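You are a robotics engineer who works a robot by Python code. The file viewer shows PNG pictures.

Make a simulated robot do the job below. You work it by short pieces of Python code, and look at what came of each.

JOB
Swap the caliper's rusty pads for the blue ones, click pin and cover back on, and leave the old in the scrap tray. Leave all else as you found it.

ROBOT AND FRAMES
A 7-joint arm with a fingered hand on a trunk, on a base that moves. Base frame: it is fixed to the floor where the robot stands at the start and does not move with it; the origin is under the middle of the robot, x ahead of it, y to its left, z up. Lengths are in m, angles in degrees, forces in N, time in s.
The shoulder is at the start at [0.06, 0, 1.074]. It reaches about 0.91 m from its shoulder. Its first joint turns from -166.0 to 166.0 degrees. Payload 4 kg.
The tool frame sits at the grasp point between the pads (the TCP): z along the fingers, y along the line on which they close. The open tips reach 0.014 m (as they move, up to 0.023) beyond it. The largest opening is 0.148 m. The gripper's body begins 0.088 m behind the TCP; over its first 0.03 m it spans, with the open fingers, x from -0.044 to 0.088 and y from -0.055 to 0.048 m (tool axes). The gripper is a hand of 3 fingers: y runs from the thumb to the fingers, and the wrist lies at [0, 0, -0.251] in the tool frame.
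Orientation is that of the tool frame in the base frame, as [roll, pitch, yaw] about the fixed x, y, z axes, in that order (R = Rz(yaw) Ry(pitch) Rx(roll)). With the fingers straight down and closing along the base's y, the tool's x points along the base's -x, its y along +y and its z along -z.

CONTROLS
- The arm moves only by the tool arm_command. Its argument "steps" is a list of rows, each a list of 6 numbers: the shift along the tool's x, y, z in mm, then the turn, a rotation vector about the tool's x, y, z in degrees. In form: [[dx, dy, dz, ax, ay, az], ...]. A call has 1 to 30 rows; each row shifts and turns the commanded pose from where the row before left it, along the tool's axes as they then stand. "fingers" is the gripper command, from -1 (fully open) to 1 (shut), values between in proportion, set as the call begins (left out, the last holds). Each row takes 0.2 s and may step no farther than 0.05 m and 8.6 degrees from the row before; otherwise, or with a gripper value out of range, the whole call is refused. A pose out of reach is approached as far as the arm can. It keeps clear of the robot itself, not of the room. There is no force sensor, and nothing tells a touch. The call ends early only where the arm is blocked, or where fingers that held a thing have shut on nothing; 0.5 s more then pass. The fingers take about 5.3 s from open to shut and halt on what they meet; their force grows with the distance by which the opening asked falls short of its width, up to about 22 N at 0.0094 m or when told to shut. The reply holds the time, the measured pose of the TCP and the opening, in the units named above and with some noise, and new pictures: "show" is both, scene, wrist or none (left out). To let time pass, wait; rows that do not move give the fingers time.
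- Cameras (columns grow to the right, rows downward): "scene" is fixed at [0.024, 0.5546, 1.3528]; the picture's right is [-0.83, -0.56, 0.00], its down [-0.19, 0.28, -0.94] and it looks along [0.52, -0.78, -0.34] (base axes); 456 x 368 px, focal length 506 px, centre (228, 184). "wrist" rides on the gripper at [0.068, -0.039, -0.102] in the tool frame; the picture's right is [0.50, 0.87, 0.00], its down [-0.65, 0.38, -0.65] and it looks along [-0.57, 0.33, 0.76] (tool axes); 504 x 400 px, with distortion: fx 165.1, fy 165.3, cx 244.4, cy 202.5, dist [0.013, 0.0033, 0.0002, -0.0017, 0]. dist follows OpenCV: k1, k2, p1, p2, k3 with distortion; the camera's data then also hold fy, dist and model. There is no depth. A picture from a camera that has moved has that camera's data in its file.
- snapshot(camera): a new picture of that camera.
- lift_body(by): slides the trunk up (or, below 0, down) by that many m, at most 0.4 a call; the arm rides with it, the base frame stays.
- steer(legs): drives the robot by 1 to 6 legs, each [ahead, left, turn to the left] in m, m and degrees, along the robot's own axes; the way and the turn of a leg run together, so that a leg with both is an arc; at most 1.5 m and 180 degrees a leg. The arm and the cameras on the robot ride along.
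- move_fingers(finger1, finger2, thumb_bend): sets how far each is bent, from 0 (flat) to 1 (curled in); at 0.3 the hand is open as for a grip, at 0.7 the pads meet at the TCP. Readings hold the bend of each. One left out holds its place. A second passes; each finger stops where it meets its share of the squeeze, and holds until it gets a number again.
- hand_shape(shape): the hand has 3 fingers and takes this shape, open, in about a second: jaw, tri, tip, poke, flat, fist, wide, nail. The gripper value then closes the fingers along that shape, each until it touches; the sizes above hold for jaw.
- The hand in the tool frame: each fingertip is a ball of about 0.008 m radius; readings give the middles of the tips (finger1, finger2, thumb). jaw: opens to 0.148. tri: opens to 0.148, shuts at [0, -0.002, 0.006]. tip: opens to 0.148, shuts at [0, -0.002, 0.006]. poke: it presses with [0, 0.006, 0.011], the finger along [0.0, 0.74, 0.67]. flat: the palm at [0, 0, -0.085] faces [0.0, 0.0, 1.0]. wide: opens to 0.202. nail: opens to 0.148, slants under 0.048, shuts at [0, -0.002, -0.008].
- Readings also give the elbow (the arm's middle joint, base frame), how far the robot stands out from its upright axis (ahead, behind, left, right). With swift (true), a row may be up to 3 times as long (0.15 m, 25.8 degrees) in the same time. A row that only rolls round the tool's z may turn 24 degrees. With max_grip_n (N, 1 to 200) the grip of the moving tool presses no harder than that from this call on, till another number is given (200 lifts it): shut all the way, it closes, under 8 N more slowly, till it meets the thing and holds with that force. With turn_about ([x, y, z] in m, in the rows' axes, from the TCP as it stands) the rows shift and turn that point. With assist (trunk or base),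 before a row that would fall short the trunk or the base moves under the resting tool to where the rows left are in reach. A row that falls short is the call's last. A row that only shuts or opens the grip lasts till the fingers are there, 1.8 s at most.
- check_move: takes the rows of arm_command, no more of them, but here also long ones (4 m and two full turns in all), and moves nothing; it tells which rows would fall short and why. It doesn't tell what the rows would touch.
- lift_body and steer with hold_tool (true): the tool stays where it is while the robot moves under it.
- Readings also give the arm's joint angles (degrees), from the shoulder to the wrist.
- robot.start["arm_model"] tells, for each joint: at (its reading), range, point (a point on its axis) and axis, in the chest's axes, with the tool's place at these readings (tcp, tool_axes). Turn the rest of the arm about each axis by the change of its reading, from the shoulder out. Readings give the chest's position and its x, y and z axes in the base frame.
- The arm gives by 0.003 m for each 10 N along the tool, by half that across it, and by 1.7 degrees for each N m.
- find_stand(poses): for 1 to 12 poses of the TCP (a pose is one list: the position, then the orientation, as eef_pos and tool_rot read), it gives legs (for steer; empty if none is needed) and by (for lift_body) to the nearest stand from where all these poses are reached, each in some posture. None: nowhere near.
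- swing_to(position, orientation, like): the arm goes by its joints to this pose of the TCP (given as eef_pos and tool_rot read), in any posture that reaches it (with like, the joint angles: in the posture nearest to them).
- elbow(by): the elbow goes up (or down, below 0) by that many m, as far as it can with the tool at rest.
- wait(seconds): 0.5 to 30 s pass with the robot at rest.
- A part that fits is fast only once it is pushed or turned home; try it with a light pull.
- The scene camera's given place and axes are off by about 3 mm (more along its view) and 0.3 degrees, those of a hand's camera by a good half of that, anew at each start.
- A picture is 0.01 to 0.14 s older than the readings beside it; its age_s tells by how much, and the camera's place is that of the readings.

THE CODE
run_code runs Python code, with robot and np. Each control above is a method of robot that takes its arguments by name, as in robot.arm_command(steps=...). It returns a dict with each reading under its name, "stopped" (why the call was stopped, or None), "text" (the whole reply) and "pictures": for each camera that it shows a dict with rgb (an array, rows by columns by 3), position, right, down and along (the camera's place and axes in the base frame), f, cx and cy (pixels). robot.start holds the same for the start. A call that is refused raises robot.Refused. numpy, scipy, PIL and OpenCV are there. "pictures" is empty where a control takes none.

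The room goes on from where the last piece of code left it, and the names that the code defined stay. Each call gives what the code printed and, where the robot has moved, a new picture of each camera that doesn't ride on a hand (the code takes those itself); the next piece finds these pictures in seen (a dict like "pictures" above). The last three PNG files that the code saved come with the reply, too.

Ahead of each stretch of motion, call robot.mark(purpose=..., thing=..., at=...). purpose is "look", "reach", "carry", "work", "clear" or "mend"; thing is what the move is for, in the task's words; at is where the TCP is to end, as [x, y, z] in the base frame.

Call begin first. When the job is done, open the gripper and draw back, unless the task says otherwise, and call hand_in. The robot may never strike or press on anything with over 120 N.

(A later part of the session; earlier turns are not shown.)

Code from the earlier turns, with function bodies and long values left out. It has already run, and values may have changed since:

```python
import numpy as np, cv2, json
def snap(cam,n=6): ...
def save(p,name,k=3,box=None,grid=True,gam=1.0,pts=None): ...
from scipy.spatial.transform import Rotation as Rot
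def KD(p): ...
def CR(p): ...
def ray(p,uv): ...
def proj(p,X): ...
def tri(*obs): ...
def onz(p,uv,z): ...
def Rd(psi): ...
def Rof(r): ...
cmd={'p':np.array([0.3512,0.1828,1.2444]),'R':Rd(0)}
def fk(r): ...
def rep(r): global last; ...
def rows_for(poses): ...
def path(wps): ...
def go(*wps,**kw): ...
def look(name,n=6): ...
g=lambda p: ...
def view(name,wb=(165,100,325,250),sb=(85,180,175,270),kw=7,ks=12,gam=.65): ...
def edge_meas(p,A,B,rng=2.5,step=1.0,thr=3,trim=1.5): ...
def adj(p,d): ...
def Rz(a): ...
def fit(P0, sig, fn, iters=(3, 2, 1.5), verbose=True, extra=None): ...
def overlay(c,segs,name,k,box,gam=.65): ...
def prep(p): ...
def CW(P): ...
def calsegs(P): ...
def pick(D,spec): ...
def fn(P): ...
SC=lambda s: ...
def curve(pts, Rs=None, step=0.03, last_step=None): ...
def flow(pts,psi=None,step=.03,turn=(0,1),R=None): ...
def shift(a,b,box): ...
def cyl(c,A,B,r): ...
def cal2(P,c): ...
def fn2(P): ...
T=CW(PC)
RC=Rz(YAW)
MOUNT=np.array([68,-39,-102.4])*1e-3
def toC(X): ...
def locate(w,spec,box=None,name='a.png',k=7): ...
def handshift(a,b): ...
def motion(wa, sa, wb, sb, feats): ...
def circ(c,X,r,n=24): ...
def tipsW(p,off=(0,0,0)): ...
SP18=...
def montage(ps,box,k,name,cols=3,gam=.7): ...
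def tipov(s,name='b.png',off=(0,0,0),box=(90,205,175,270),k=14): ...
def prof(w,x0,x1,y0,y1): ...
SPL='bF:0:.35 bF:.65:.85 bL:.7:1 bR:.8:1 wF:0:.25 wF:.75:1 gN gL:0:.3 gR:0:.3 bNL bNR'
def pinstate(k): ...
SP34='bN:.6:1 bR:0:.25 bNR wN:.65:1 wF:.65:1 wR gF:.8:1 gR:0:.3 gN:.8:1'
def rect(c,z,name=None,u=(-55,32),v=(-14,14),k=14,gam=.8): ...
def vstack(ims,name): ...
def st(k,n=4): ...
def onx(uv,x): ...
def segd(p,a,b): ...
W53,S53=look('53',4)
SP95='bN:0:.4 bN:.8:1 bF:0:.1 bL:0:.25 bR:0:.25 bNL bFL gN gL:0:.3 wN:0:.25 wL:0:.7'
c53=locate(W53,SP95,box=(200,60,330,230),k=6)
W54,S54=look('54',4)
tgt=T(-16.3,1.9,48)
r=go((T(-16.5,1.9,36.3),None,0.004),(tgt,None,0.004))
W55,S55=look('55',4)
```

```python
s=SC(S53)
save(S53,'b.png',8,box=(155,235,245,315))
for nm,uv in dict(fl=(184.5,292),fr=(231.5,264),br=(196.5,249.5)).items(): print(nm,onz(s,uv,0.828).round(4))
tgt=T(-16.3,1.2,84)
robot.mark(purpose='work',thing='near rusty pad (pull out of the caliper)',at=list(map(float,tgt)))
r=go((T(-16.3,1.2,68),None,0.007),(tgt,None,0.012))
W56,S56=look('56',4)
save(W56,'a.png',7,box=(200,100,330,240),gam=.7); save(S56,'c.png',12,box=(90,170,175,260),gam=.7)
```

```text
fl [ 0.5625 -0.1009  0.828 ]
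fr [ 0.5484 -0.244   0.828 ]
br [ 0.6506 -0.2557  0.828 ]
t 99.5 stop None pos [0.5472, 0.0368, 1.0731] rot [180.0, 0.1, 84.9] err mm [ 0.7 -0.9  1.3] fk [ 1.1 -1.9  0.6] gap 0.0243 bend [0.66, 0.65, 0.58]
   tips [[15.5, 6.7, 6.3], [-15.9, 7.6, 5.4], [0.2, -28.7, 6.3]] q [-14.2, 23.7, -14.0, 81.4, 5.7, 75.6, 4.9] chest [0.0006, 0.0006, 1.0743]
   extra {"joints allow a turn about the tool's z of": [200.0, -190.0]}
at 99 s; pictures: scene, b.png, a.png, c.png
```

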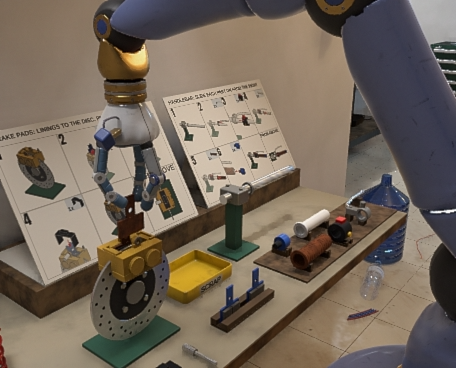

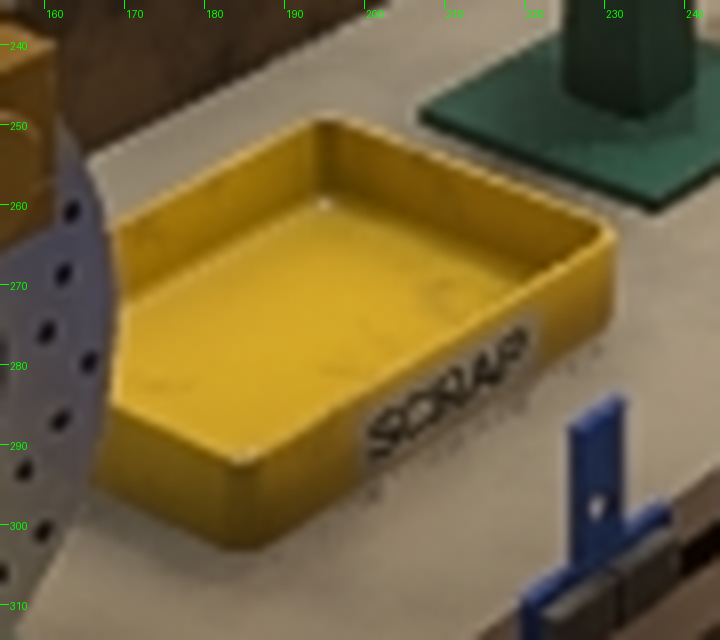

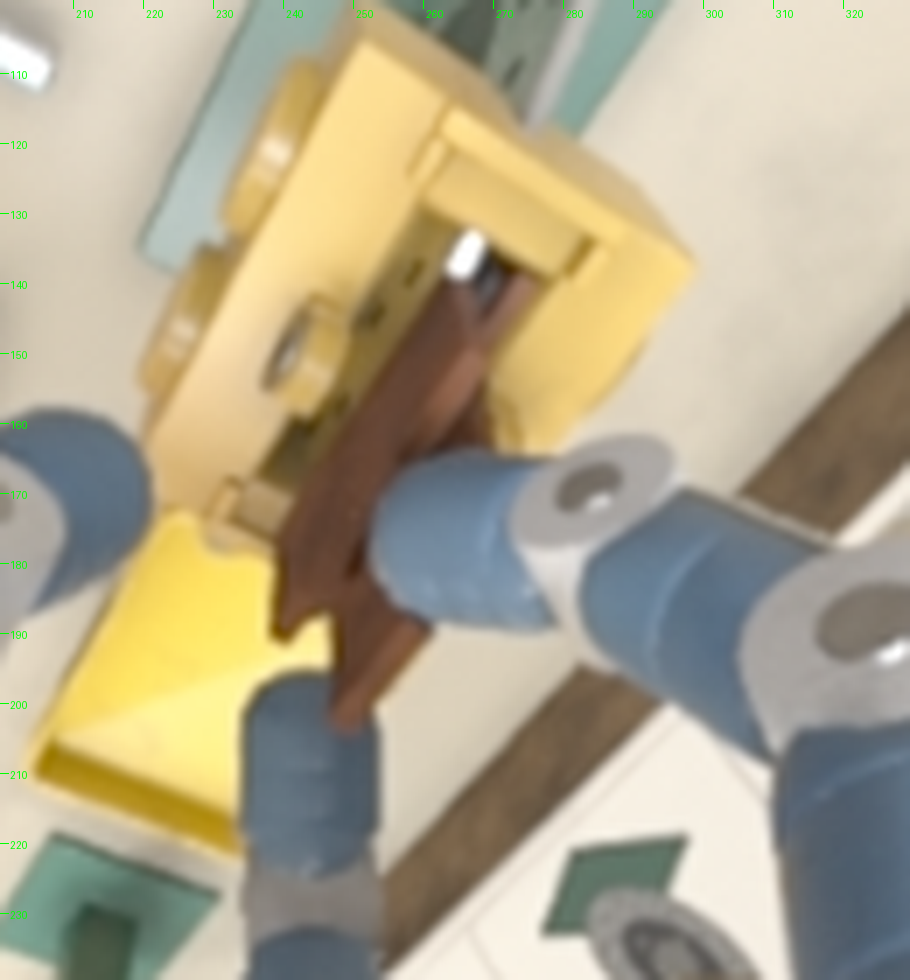

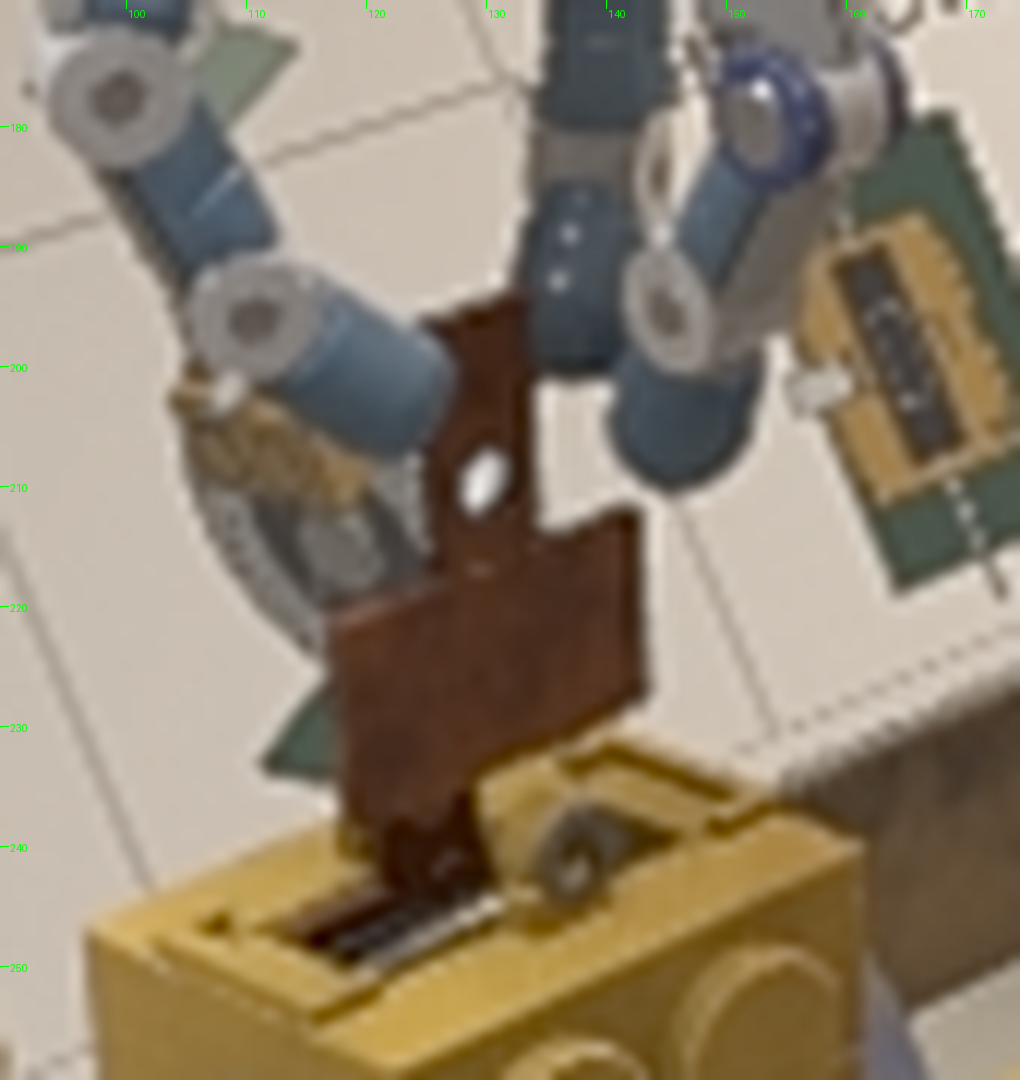

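```python
PD=dict(Ptw=9.,Pth=3.5,Psd=36.,PH=64.,Phw=26.,Pl=4.,Plw=23.,Plt=39.,Plb=62.)
def padT(P,n,base=None):
    # pose params in caliper frame: n+'u','v','z' = tab top centre; n+'a','b','c' = rotation about u,v,z (deg)
    Q=Rot.from_euler('xyz',[P[n+'a'],P[n+'b'],P[n+'c']],degrees=True).as_matrix();o=np.array([P[n+'u'],P[n+'v'],P[n+'z']])
    return lambda a,b,z:T(*(o+Q@np.array([a,b,z],float)))
def padE(P,n,ls=-1):
    F=padT(P,n);tw,h,sd,H,hw=P['Ptw'],P['Pth']/2,P['Psd'],P['PH'],P['Phw'];D={}
    for k,a in(('N',-h),('F',h)):
        D['top'+k]=(F(a,tw,0),F(a,-tw,0));D['bot'+k]=(F(a,hw,-H),F(a,-hw,-H))
        for j,s in(('L',1),('R',-1)):
            D['t'+j+k]=(F(a,s*tw,0),F(a,s*tw,-sd));D['s'+j+k]=(F(a,s*tw,-sd),F(a,s*hw,-sd));D['e'+j+k]=(F(a,s*hw,-sd),F(a,s*hw,-H))
    for j,s in(('L',1),('R',-1)):
        D['tx'+j]=(F(-h,s*tw,0),F(h,s*tw,0));D['sx'+j]=(F(-h,s*hw,-sd),F(h,s*hw,-sd))
    a=ls*(h+P['Pl'])
    D['lt']=(F(a,P['Plw'],-P['Plt']),F(a,-P['Plw'],-P['Plt']));D['lb']=(F(a,P['Plw'],-P['Plb']),F(a,-P['Plw'],-P['Plb']))
    D['lL']=(F(a,P['Plw'],-P['Plt']),F(a,P['Plw'],-P['Plb']));D['lR']=(F(a,-P['Plw'],-P['Plt']),F(a,-P['Plw'],-P['Plb']))
    return D
c56=locate(W56,'bN:0:.9 bF:0:.25 bL bNL bFL gN gL:0:.3 wN:0:.25 wL:0:.7')
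s56=prep(SC(S56))
P0=dict(PD,ou=-9.5,ov=0,oz=85.5,oa=0,ob=0,oc=0)
f=lambda P:[(s56,pick(padE(P,'o'),'topF:.2:.8 tRN:.4:.9 sRF:.3:1 eRN botN:0:.3 botN:.75:1 eLF:0:.7 tLF:.55:.8')),(c56,pick(padE(P,'o'),'eRN sRN:.4:1 tRN:.5:.9 botN:.1:1 topF:.5:1'))]
P56=fit(P0,dict(ou=3,ov=3,oz=3,oa=5,ob=5,oc=5,Psd=3,PH=3,Phw=2,Ptw=.5),f)
for (c,sg),nm,bx,k in zip(f(P56),('a.png','b.png'),((100,185,160,250),(220,125,290,215)),(14,11)): overlay(c,sg,nm,k,bx)
```

```text
c0=-0.14(0.31) c1=0.58(0.30) c2=-0.61(0.48) c3=-0.12(0.06) c4=-0.13(0.07) c5=0.03(0.09)
rms px [0.11]
tcp in caliper [-15.95  -0.68  84.75] cmd [-16.3   1.2  84. ] rot err [-0.   -0.    0.12]
ou=-7.58(0.25) ov=1.48(0.39) oz=85.29(0.37) oa=-1.55(0.51) ob=0.05(0.29) oc=-0.46(0.51) Psd=36.50(0.50) PH=64.58(0.48) Phw=24.64(0.29) Ptw=8.29(0.20)
rms px [0.28, 0.23]
at 99 s; pictures: a.png, b.png
```

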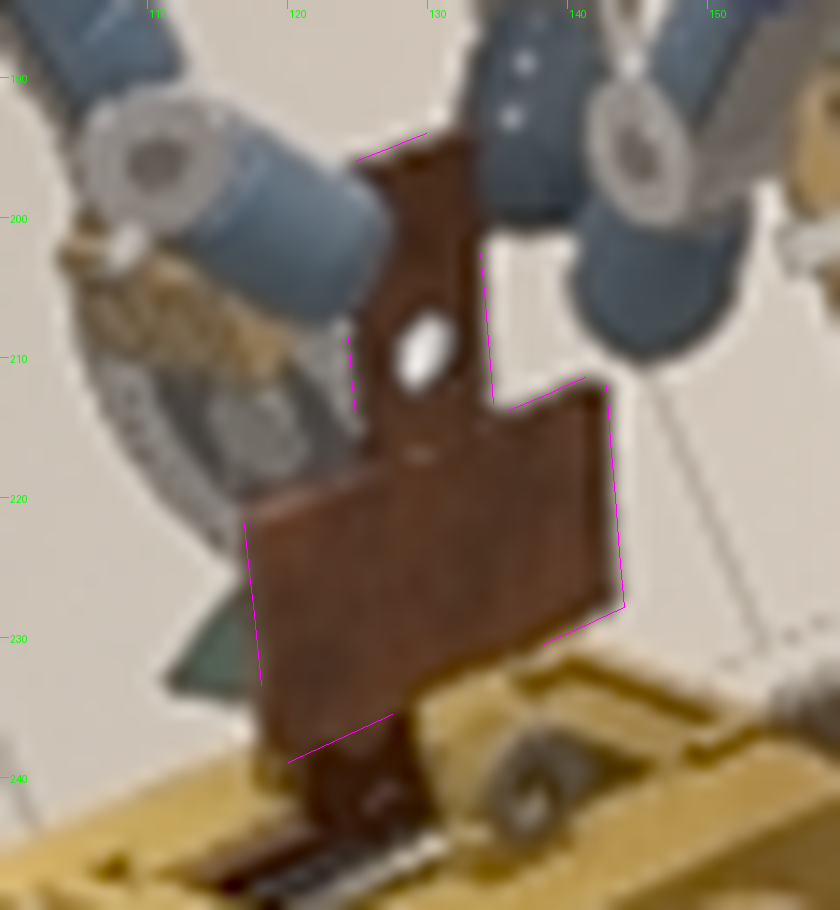

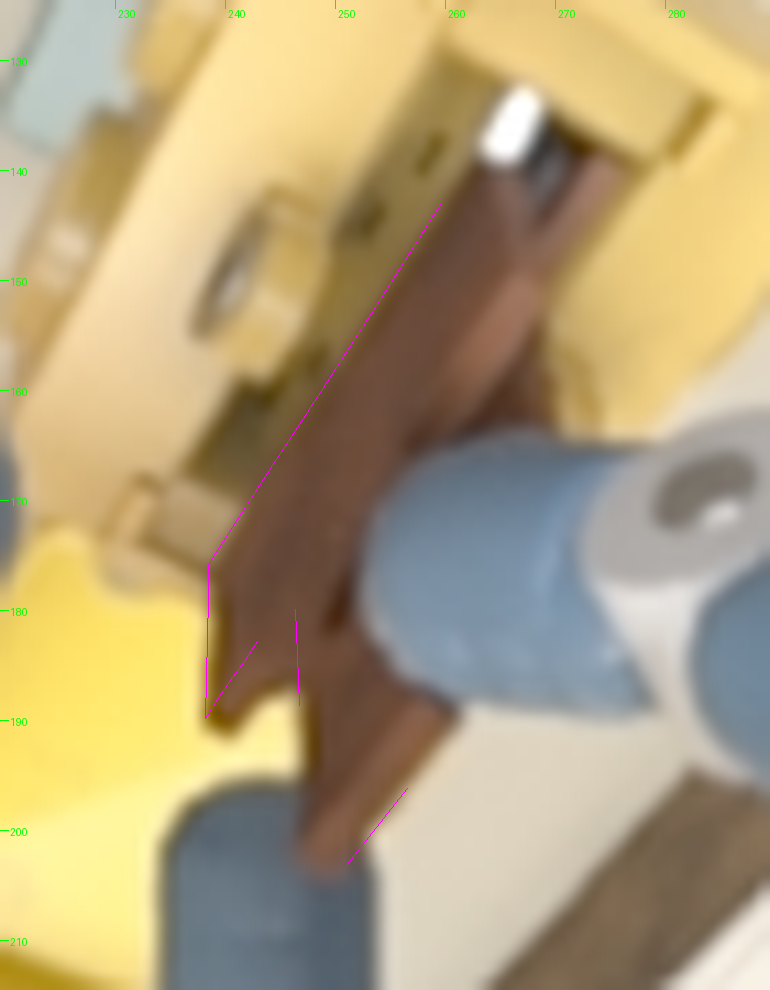

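```python
TRC=np.array([0.6065,-0.178,0.])
TT=lambda a,b,z:TRC+RC@np.array([a,b,0])*1e-3+np.array([0,0,z])
tgt=TT(5,54,0.905)
robot.mark(purpose='carry',thing='rusty pad to the scrap tray',at=list(map(float,tgt)))
r=go(*flow([T(-15,-35,96),np.array([0.575,-0.085,1.06]),TT(3,56,0.985),tgt],psi=90,step=.025,turn=(.17,.8)))
W57,S57=look('57',4)
save(W57,'a.png',2); save(S57,'b.png',8,box=(140,190,260,315),gam=.8)
```

```text
t 103.1 stop None pos [0.6133, -0.126, 0.907] rot [-179.7, 0.2, 174.8] err mm [-3.  -1.3  2. ] fk [-2.5 -0.2  1.3] gap 0.0243 bend [0.66, 0.65, 0.58]
   tips [[15.5, 6.7, 6.3], [-15.9, 7.6, 5.4], [0.2, -28.7, 6.3]] q [12.7, 45.7, 0.1, 73.6, -0.4, 60.5, -97.2] chest [0.0006, 0.0006, 1.0743]
   extra {"joints allow a turn about the tool's z of": [300.0, -100.0]}
at 103 s; pictures: scene, a.png, b.png
```

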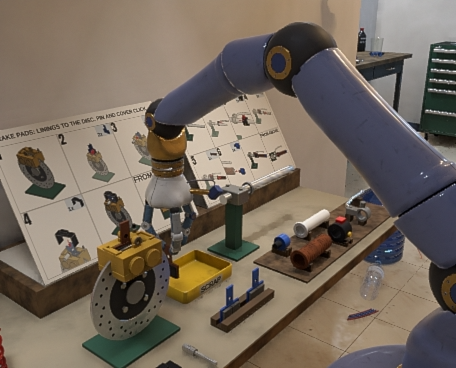

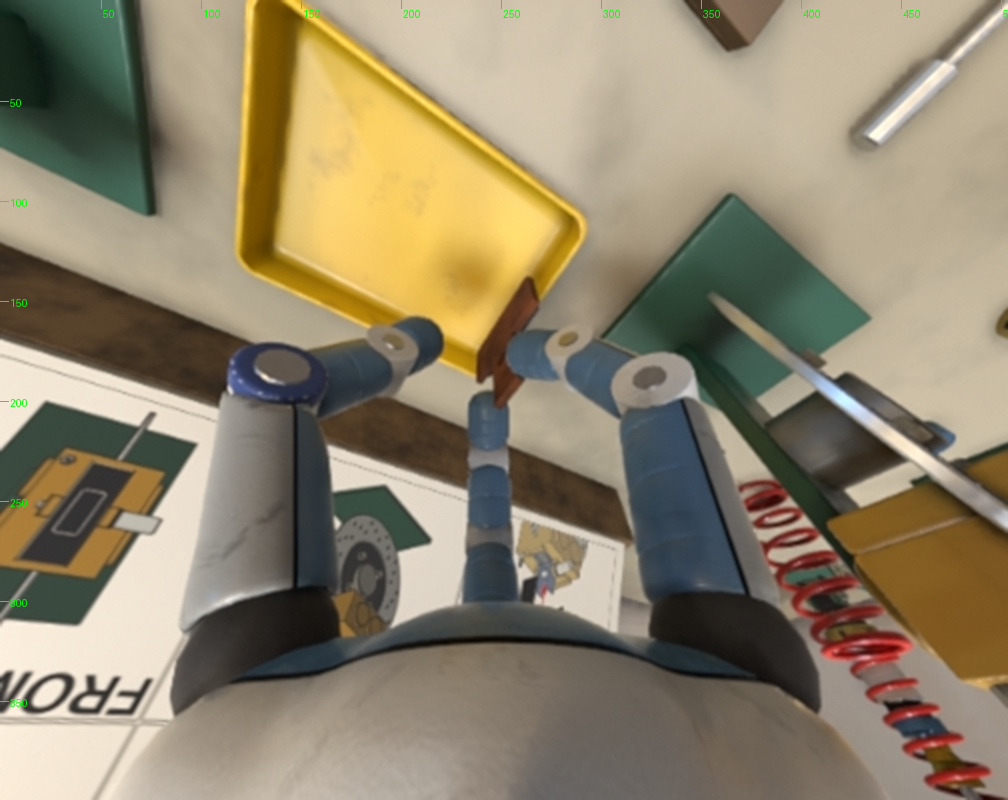

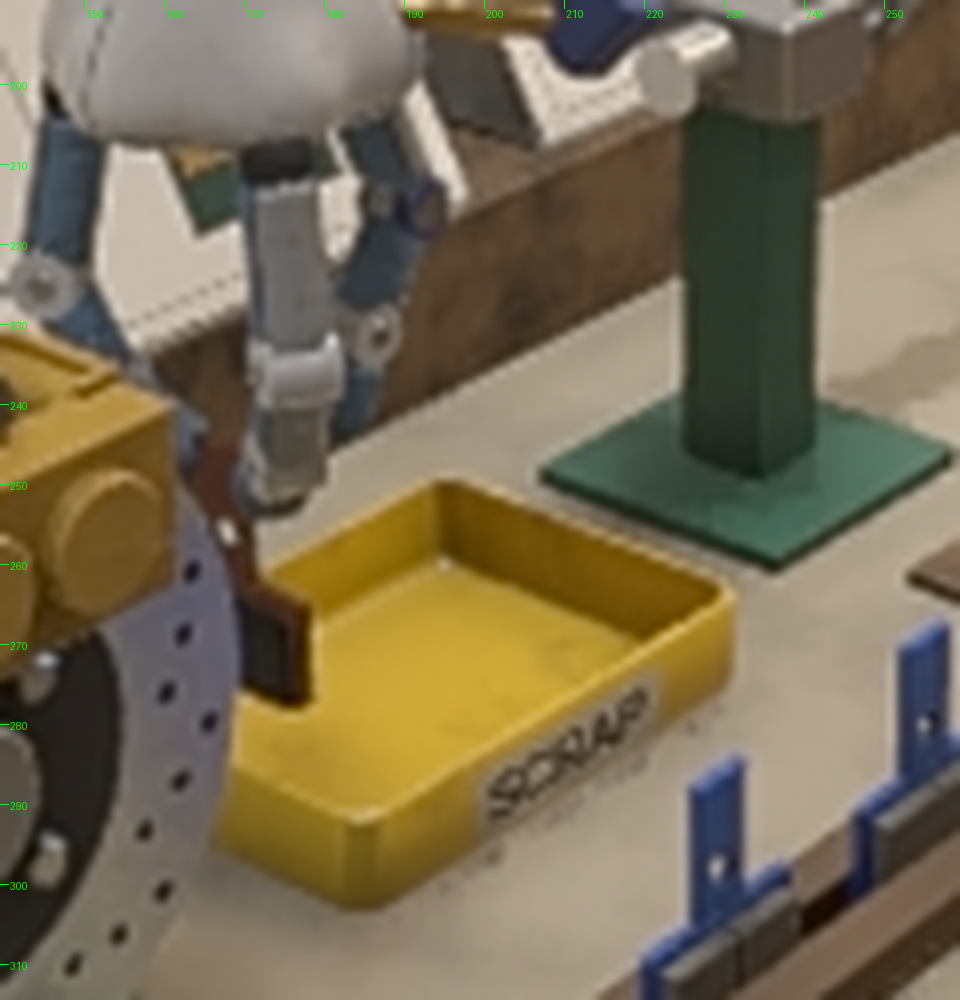

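```python
s57=prep(SC(S57));prep(W57)
def trayE(P):
    Q=Rz(P['tyaw']);F=lambda a,b,z:np.array([P['tx'],P['ty'],0])*1e-3+Q@np.array([a,b,z])*1e-3
    a,b,z=P['ta'],P['tb'],P['tz_'];z0=801
    return dict(N=(F(-a,b-8,z),F(-a,-b+8,z)),F=(F(a,b-8,z),F(a,-b+8,z)),L=(F(-a+8,b,z),F(a-8,b,z)),R=(F(-a+8,-b,z),F(a-8,-b,z)),N0=(F(-a,b-8,z0),F(-a,-b+8,z0)),L0=(F(-a+8,b,z0),F(a-8,b,z0)))
s53=prep(SC(S53))
f=lambda P:[(s53,pick(trayE(P),'F:.45:1 R N0 L0:0:.4')),(W57,pick(trayE(P),'N:0:.9 L:0:.3 R F:.6:1'))]
PT=fit(dict(tx=606.5,ty=-178,tyaw=-5.3,ta=53,tb=75,tz_=827),dict(tx=5,ty=5,tyaw=2,ta=4,tb=4,tz_=3),f,iters=(4,3,2,1.5))
for (c,sg),nm,bx,k in zip(f(PT),('a.png','b.png'),((155,235,245,315),(100,0,310,210)),(8,4)): overlay(c,sg,nm,k,bx)
print(tri((s53,(195,259.5)),(W57,(139.5,125.5))))
print(W57['position']-cmd['R']@MOUNT, cmd['p'])
```

```text
tx=603.87(0.20) ty=-176.43(0.12) tyaw=-5.11(0.13) ta=52.53(0.19) tb=73.51(0.21) tz_=829.04(0.48)
rms px [0.24, 0.04]
(array([ 0.6436, -0.2407,  0.8114]), [array([0.1, 0. ]), array([0.1, 0.2])])
[ 0.6133 -0.1248  0.906 ] [ 0.6163 -0.1247  0.905 ]
at 103 s; pictures: a.png, b.png
```

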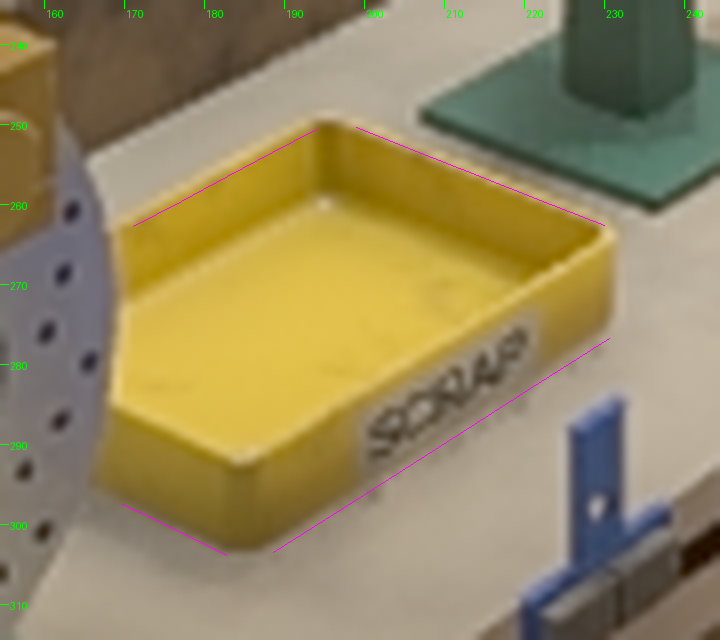

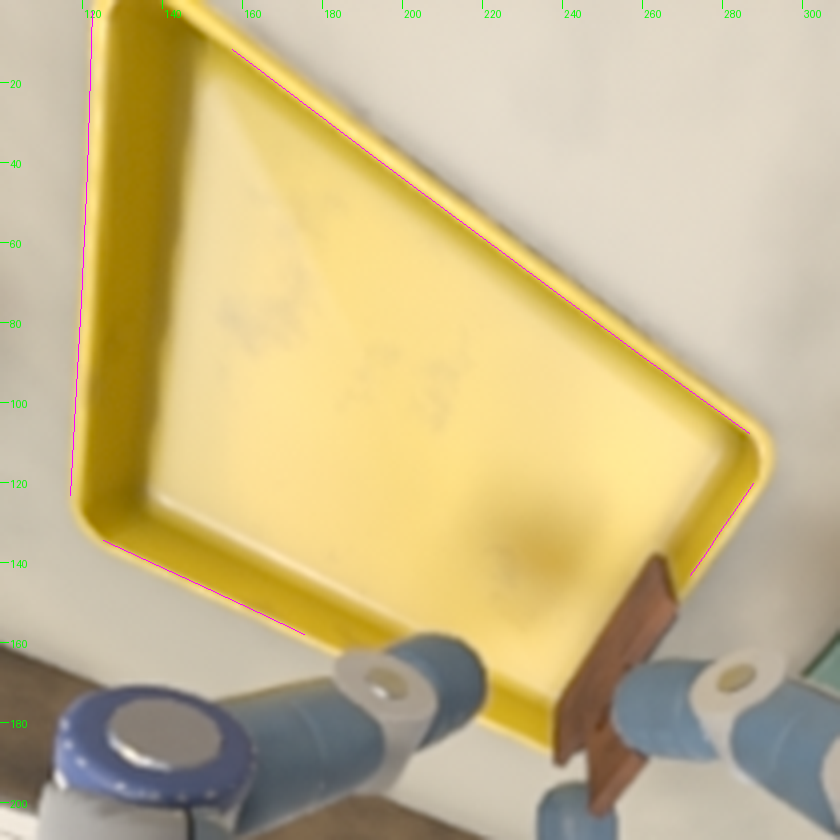

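```python
TRC=np.array([0.6039,-0.1764,0.])
def arc(a,b0,sg,ths,R=57,z0=0.803):
    return [(TT(a,b0+sg*R*np.sin(np.radians(t))-7.5,z0+(R*np.cos(np.radians(t))+6)*1e-3),None,.05) for t in ths]
robot.mark(purpose='carry',thing='rusty pad to the scrap tray',at=list(map(float,arc(4,63,-1,[77])[0][0])))
r=go((TT(4,55.5,0.876),None,.015),*arc(4,63,-1,[0,8,18,29,40]))
W58,S58=look('58',4)
save(W58,'a.png',5,box=(130,50,330,240)); save(S58,'b.png',10,box=(150,220,250,315),gam=.8)
```

```text
t 104.9 stop None pos [0.6081, -0.1581, 0.8514] rot [-179.9, 0.1, 174.9] err mm [-1.5 -0.1 -1.3] fk [-0.9 -0.1 -1. ] gap 0.024 bend [0.66, 0.66, 0.58]
   tips [[15.3, 7.3, 4.3], [-15.0, 6.2, 4.9], [0.2, -28.7, 6.3]] q [15.5, 50.9, -1.0, 74.1, 0.8, 54.9, -101.5] chest [0.0006, 0.0007, 1.0738]
   extra {"joints allow a turn about the tool's z of": [310.0, -100.0]}
at 105 s; pictures: scene, a.png, b.png
```

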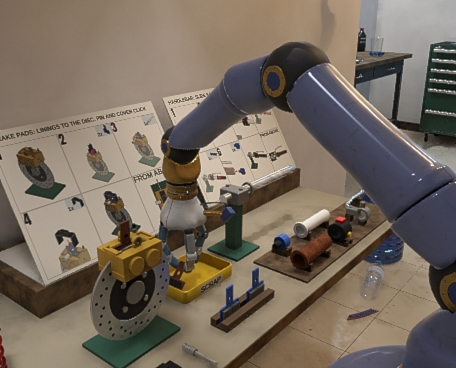

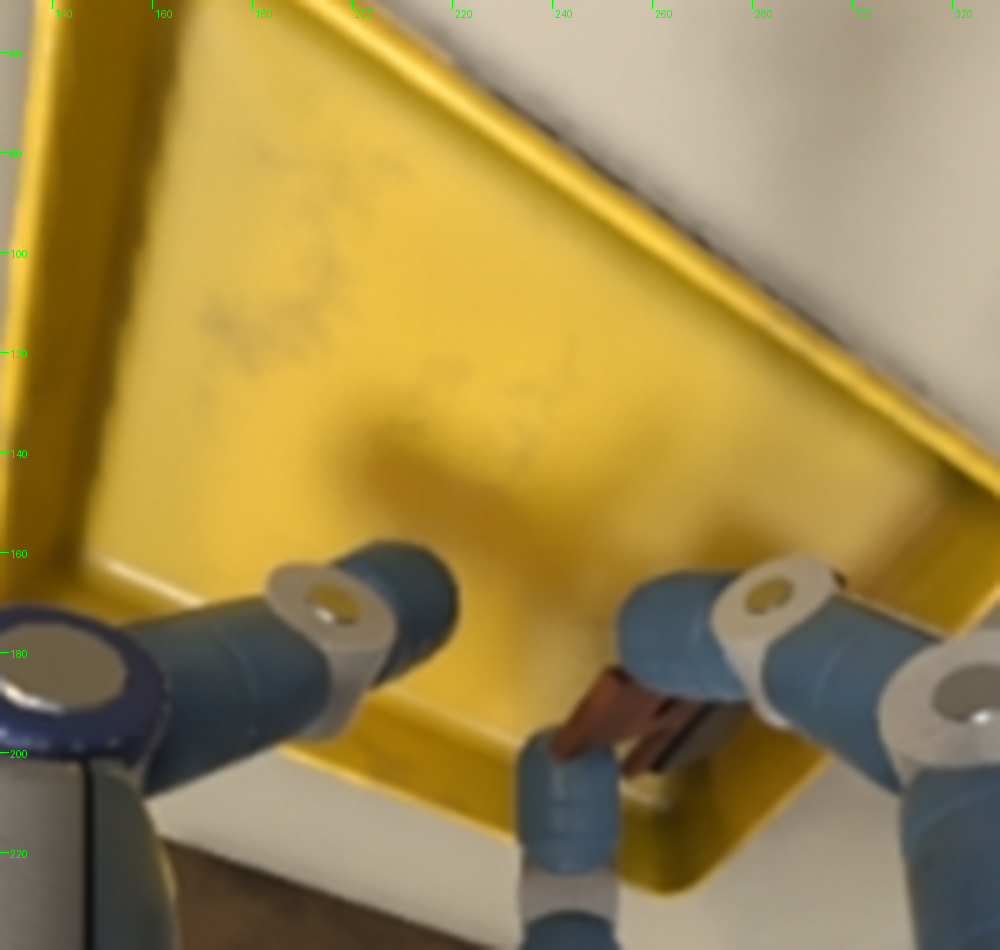

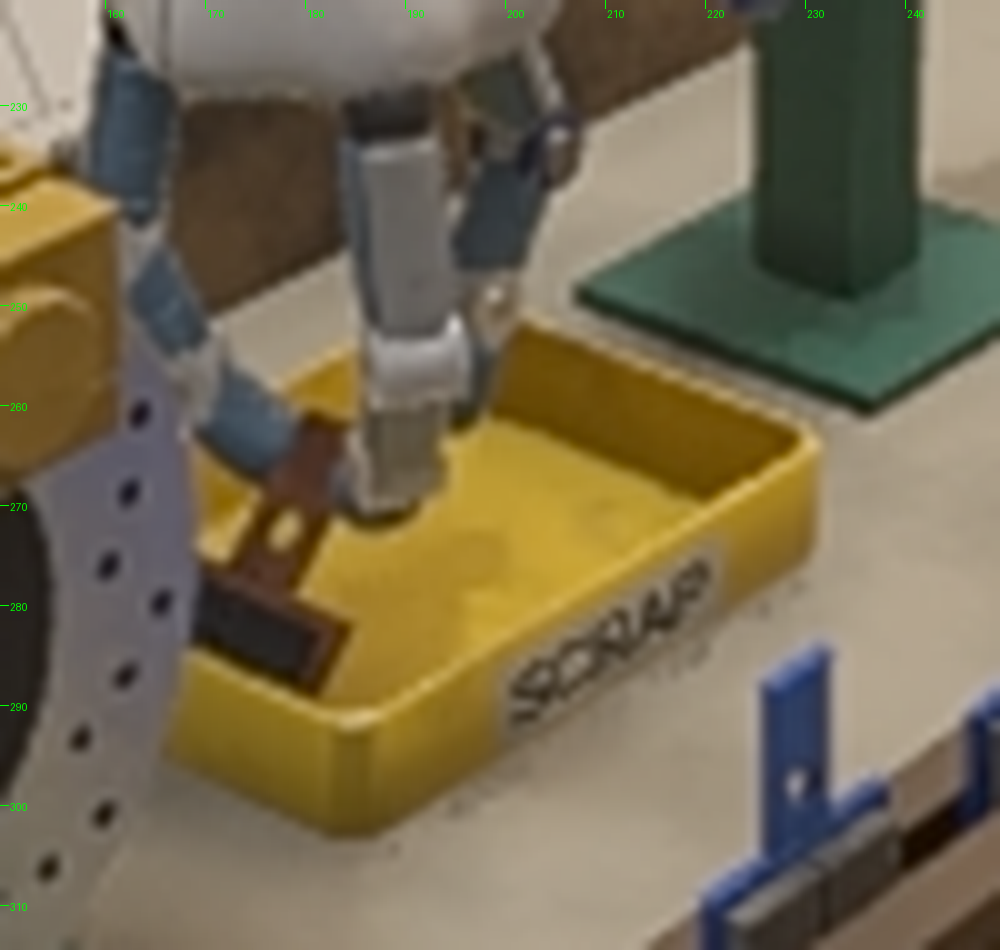

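```python
r=go(*arc(3.5,63,-1,[50,60,69,76],z0=0.8035))
robot.mark(purpose='clear',thing='rusty pad in the scrap tray',at=list(map(float,cmd['p'])))
r=robot.move_fingers(finger1=0.62,finger2=0.62); rep(r)
W59,S59=look('59',4)
save(W59,'a.png',5,box=(130,80,330,260)); save(S59,'b.png',10,box=(150,220,250,315),gam=.8)
```

```text
t 106.2 stop None pos [0.606, -0.1769, 0.8237] rot [-179.8, 0.1, 174.9] err mm [-1.4 -0.4  0.4] fk [-1.5 -0.6  0.4] gap 0.0241 bend [0.66, 0.66, 0.58]
   tips [[15.3, 7.3, 4.3], [-15.0, 6.2, 4.9], [0.2, -28.7, 6.3]] q [17.5, 54.1, -0.8, 73.3, 0.6, 52.5, -103.2] chest [0.0005, 0.0007, 1.0738]
   extra {"joints allow a turn about the tool's z of": [310.0, -100.0]}
t 107.1 stop None pos [0.6071, -0.1766, 0.8245] rot [-179.9, 0.1, 174.8] err mm [-0.3 -0.1  1.2] fk [-0.9 -0.8  0.3] gap 0.0297 bend [0.62, 0.62, 0.58]
   tips [[20.3, 10.4, 5.9], [-20.4, 10.3, 6.4], [0.2, -28.7, 6.3]] q [17.5, 54.2, -0.8, 73.1, 0.6, 52.6, -103.2] chest [0.0006, 0.0006, 1.0738]
at 107 s; pictures: scene, a.png, b.png
```

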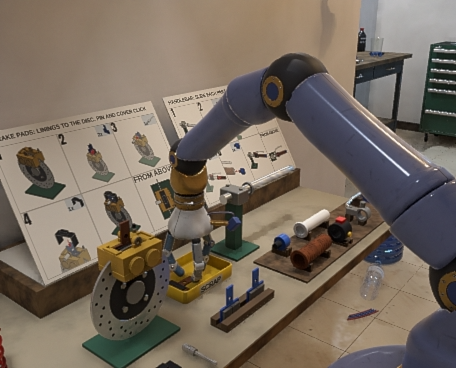

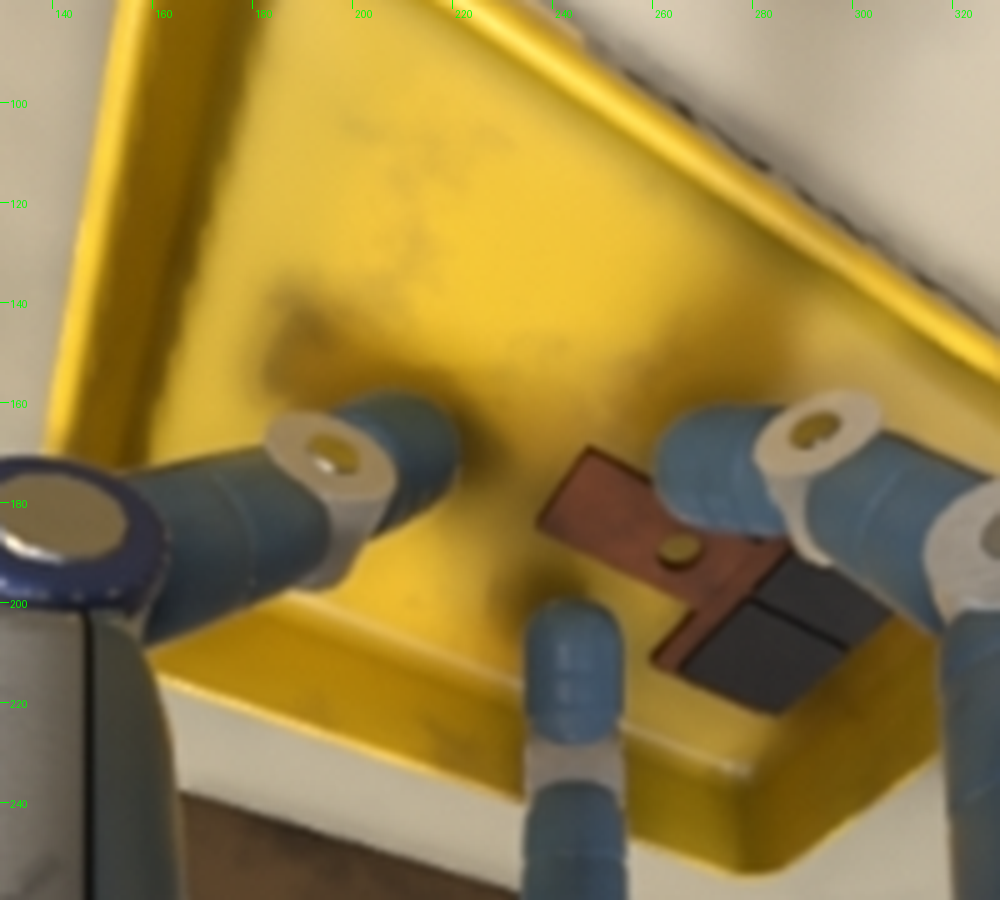

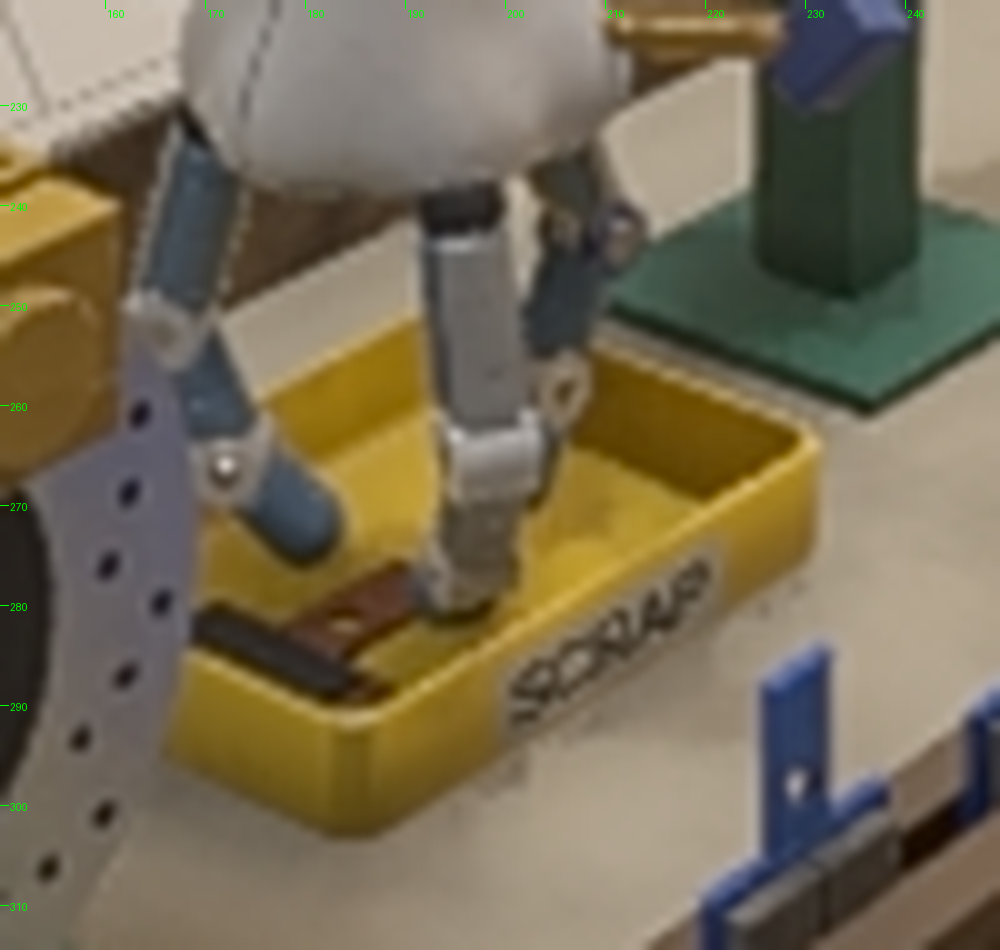

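```python
print(tri((SC(S59),(185,282)),(W59,(265,189.5))))
tgt=T(0.5,1.5,58)
robot.mark(purpose='reach',thing='far rusty pad',at=list(map(float,T(0.5,1.5,35.3))))
r=go(*flow([TT(3,5,0.88),TT(-3,35,1.0),np.array([0.583,-0.085,1.062]),T(2,-35,80),tgt],psi=-90,step=.035,turn=(.25,.9)))
W60,S60=look('60',4)
c60=locate(W60,'bN:0:.35 bF:0:.2 bL:0:.25 bNL bFL gN gL:0:.3 wN:0:.25 wL:0:.7 bR:.3:.6',box=(190,60,320,230),k=6)
tipov(S60,box=(90,195,175,260))
```

```text
(array([ 0.607 , -0.1578,  0.8072]), [array([-0.1, -0. ]), array([ 0. , -0.1])])
t 110.6 stop None pos [0.5622, 0.0375, 1.045] rot [-180.0, 0.4, 84.9] err mm [-1.1  1.  -0.8] fk [-1.7  0.3 -0.3] gap 0.03 bend [0.62, 0.62, 0.58]
   tips [[20.3, 10.4, 5.9], [-20.4, 10.3, 6.4], [0.2, -28.7, 6.3]] q [-16.1, 27.6, -17.0, 80.6, 7.7, 73.0, 3.8] chest [-0.0008, 0.0003, 1.0739]
   extra {"joints allow a turn about the tool's z of": [200.0, -190.0]}
c0=0.06(0.23) c1=0.61(0.22) c2=0.62(0.28) c3=-0.01(0.05) c4=0.08(0.06) c5=-0.01(0.10)
rms px [0.17]
tcp in caliper [-0.91  2.61 58.32] cmd [ 0.5  1.5 58. ] rot err [-0.48  0.08  0.05]
at 111 s; pictures: scene, a.png, b.png
```

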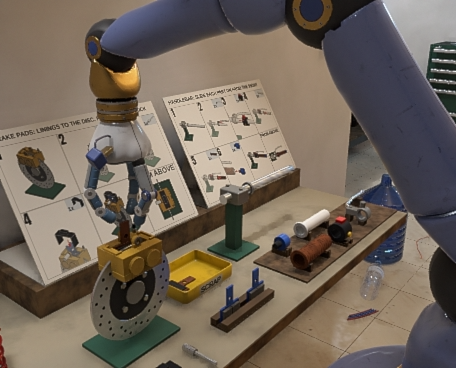

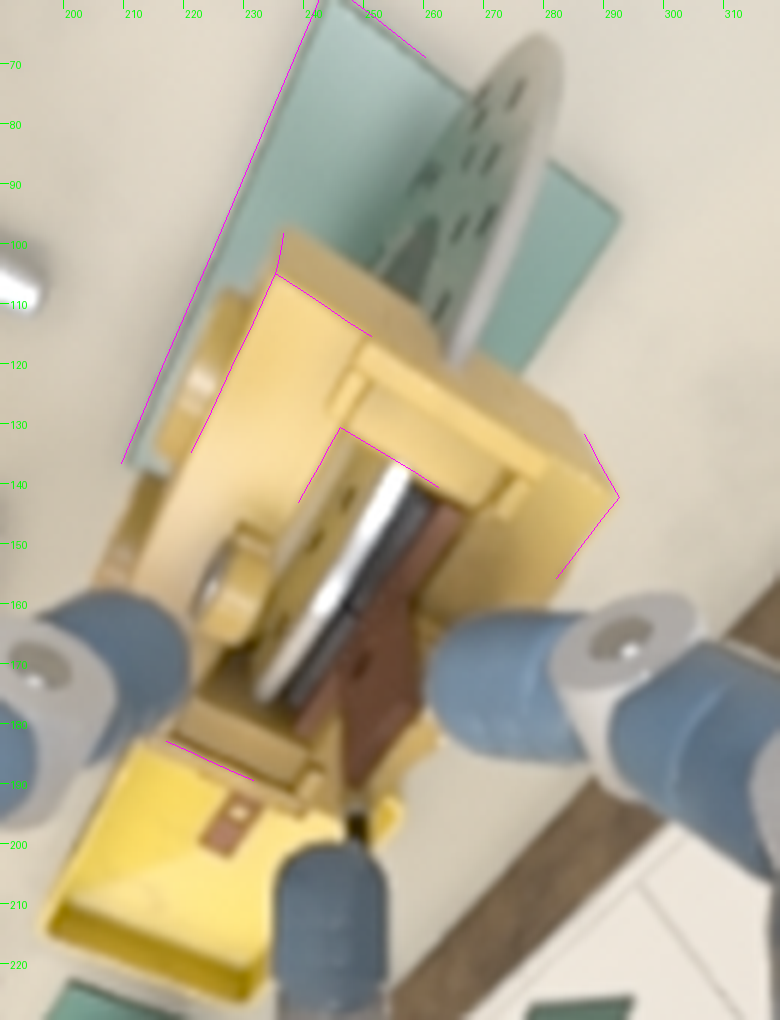

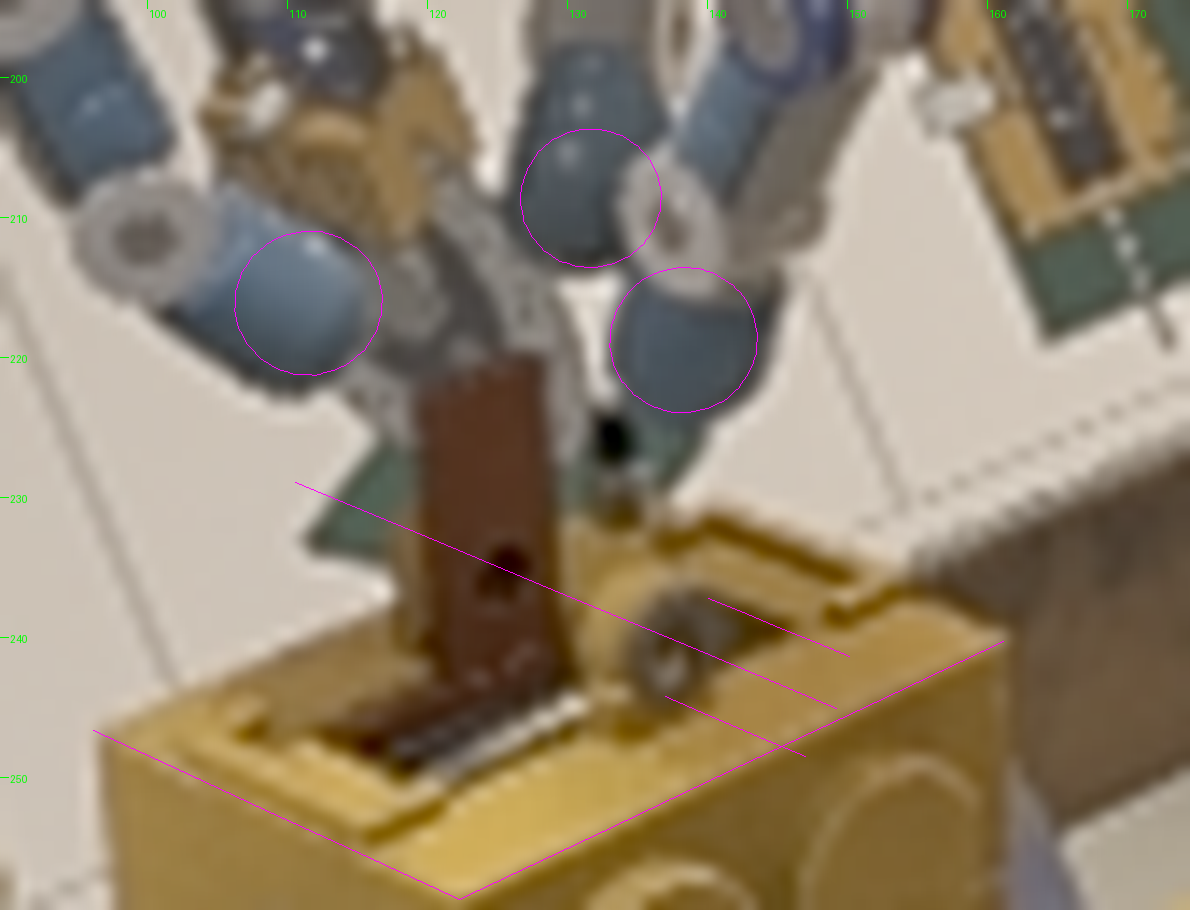

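```python
tgt=T(1.8,-0.6,35.3)
r=go((T(1.8,-0.6,51),None,.008),(tgt,None,0.008),fingers=0.42)
W61,S61=look('61',4)
c61=locate(W61,'bN:0:.35 bF:0:.15 bL:0:.25 bNL bFL gN gL:0:.3 wN:0:.25 wL:0:.7',box=(190,60,320,230),k=6)
tipov(S61,box=(90,195,175,260))
```

```text
t 111.6 stop None pos [0.5647, 0.0345, 1.0226] rot [180.0, 0.3, 85.1] err mm [ 0.3  0.2 -0.5] fk [-0.6 -0.5  0.2] gap 0.0435 bend [0.59, 0.58, 0.58]
   tips [[24.8, 14.7, 6.2], [-25.3, 15.2, 5.9], [0.2, -28.7, 6.3]] q [-15.5, 28.8, -16.7, 82.7, 8.2, 69.7, 2.9] chest [-0.0008, 0.0005, 1.0739]
   extra {"joints allow a turn about the tool's z of": [200.0, -190.0]}
c0=0.47(0.20) c1=0.30(0.20) c2=0.03(0.30) c3=0.04(0.05) c4=0.13(0.06) c5=-0.05(0.09)
rms px [0.17]
tcp in caliper [ 1.98 -1.27 34.96] cmd [ 1.8 -0.6 35.3] rot err [-0.23  0.18  0.13]
at 112 s; pictures: scene, a.png, b.png
```

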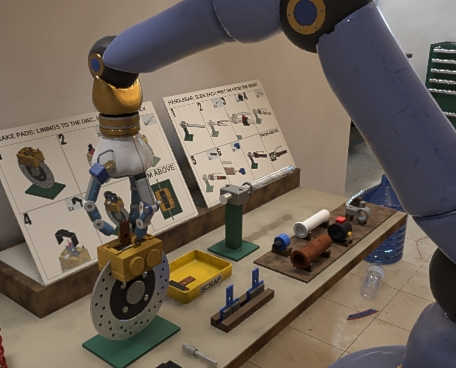

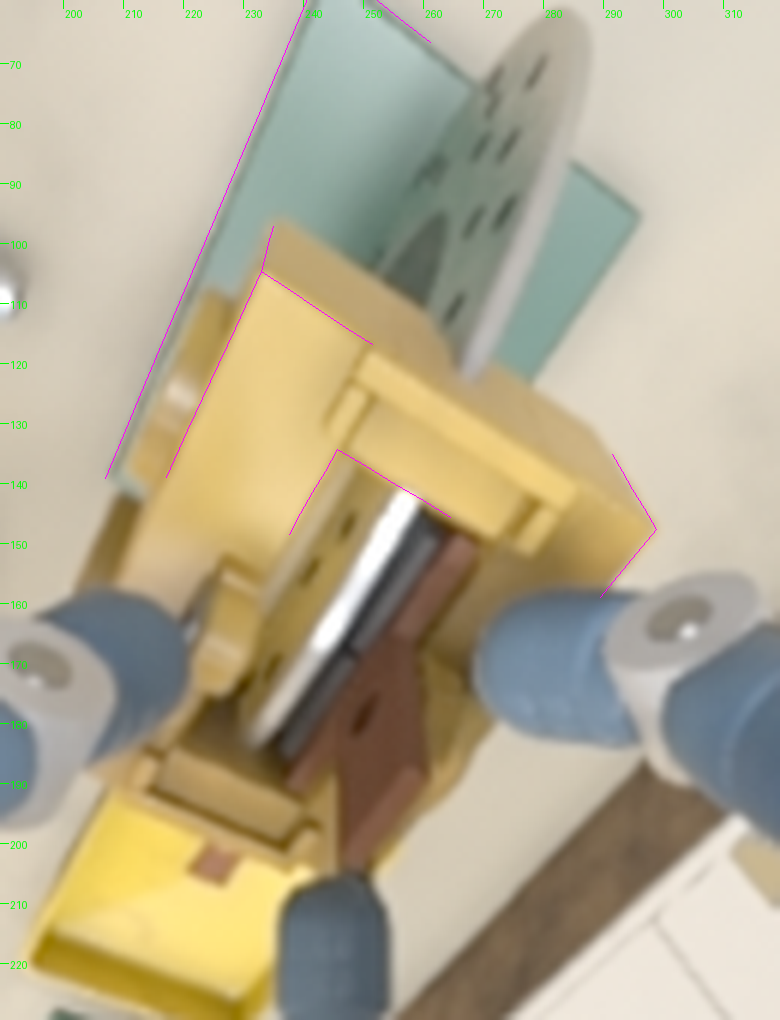

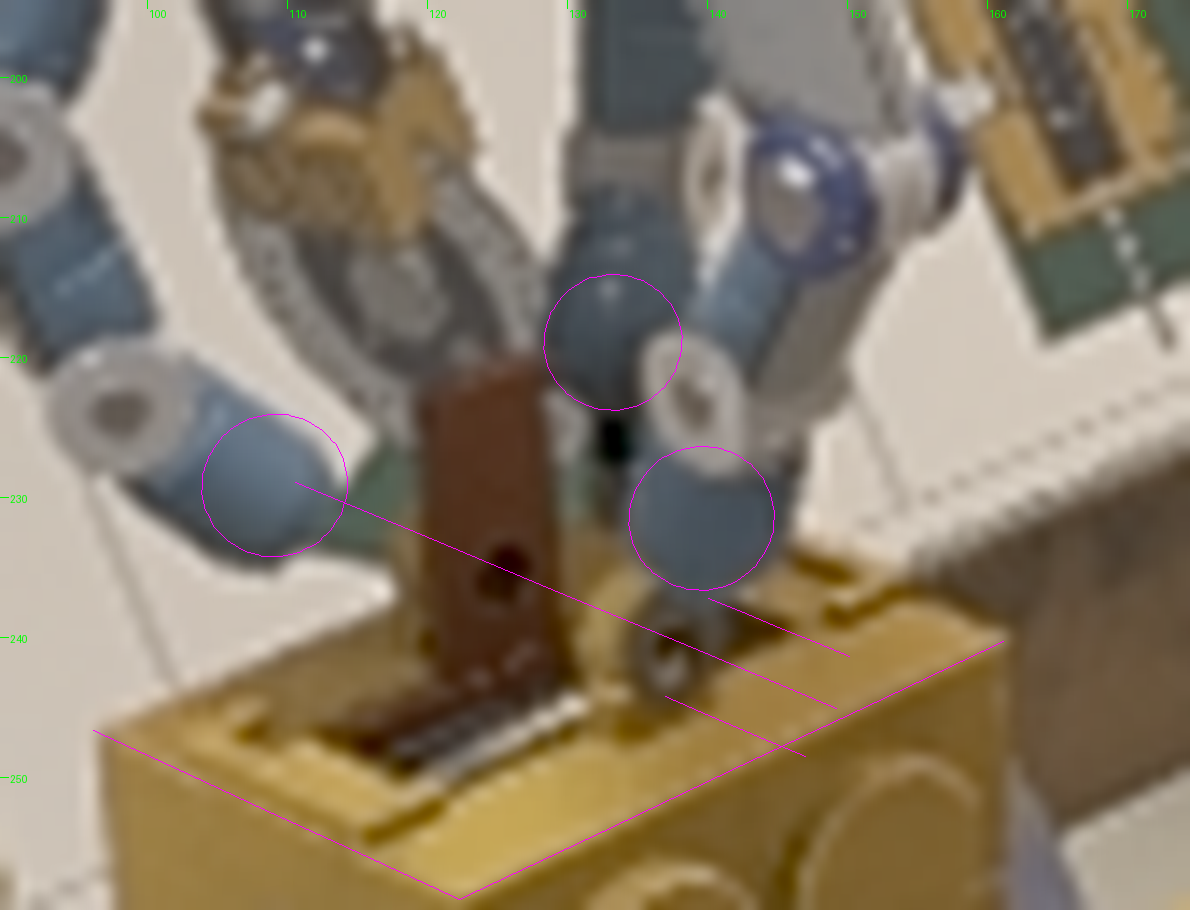

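```python
r=robot.move_fingers(finger1=0.75,finger2=0.75); rep(r)
tp=np.array([r['fingertips'][k] for k in ('finger1','finger2')])*1e3 if 'fingertips' in r and isinstance(r['fingertips'],dict) else None
print([k for k in r])
W62,S62=look('62',3)
save(W62,'a.png',7,box=(200,100,330,240),gam=.7); tipov(S62,box=(90,195,175,260))
```

```text
t 112.8 stop None pos [0.5647, 0.0345, 1.0228] rot [180.0, 0.3, 85.1] err mm [ 0.3  0.2 -0.3] fk [-0.5 -0.5  0.2] gap 0.0246 bend [0.65, 0.65, 0.58]
   tips [[14.9, 8.7, 6.1], [-15.1, 8.0, 4.7], [0.2, -28.7, 6.3]] q [-15.5, 28.8, -16.7, 82.7, 8.2, 69.7, 2.9] chest [-0.0007, 0.0005, 1.0739]
['stopped', 'text', 't', 'eef_pos', 'tool_rot', 'finger_gap', 'shape', 'bend', 'fingertips', 'joint angles', 'elbow', 'trunk travel left (down, up)', 'robot x, y, heading', 'stands out', 'chest position', 'chest axes', 'pictures']
at 113 s; pictures: scene, a.png, b.png
```

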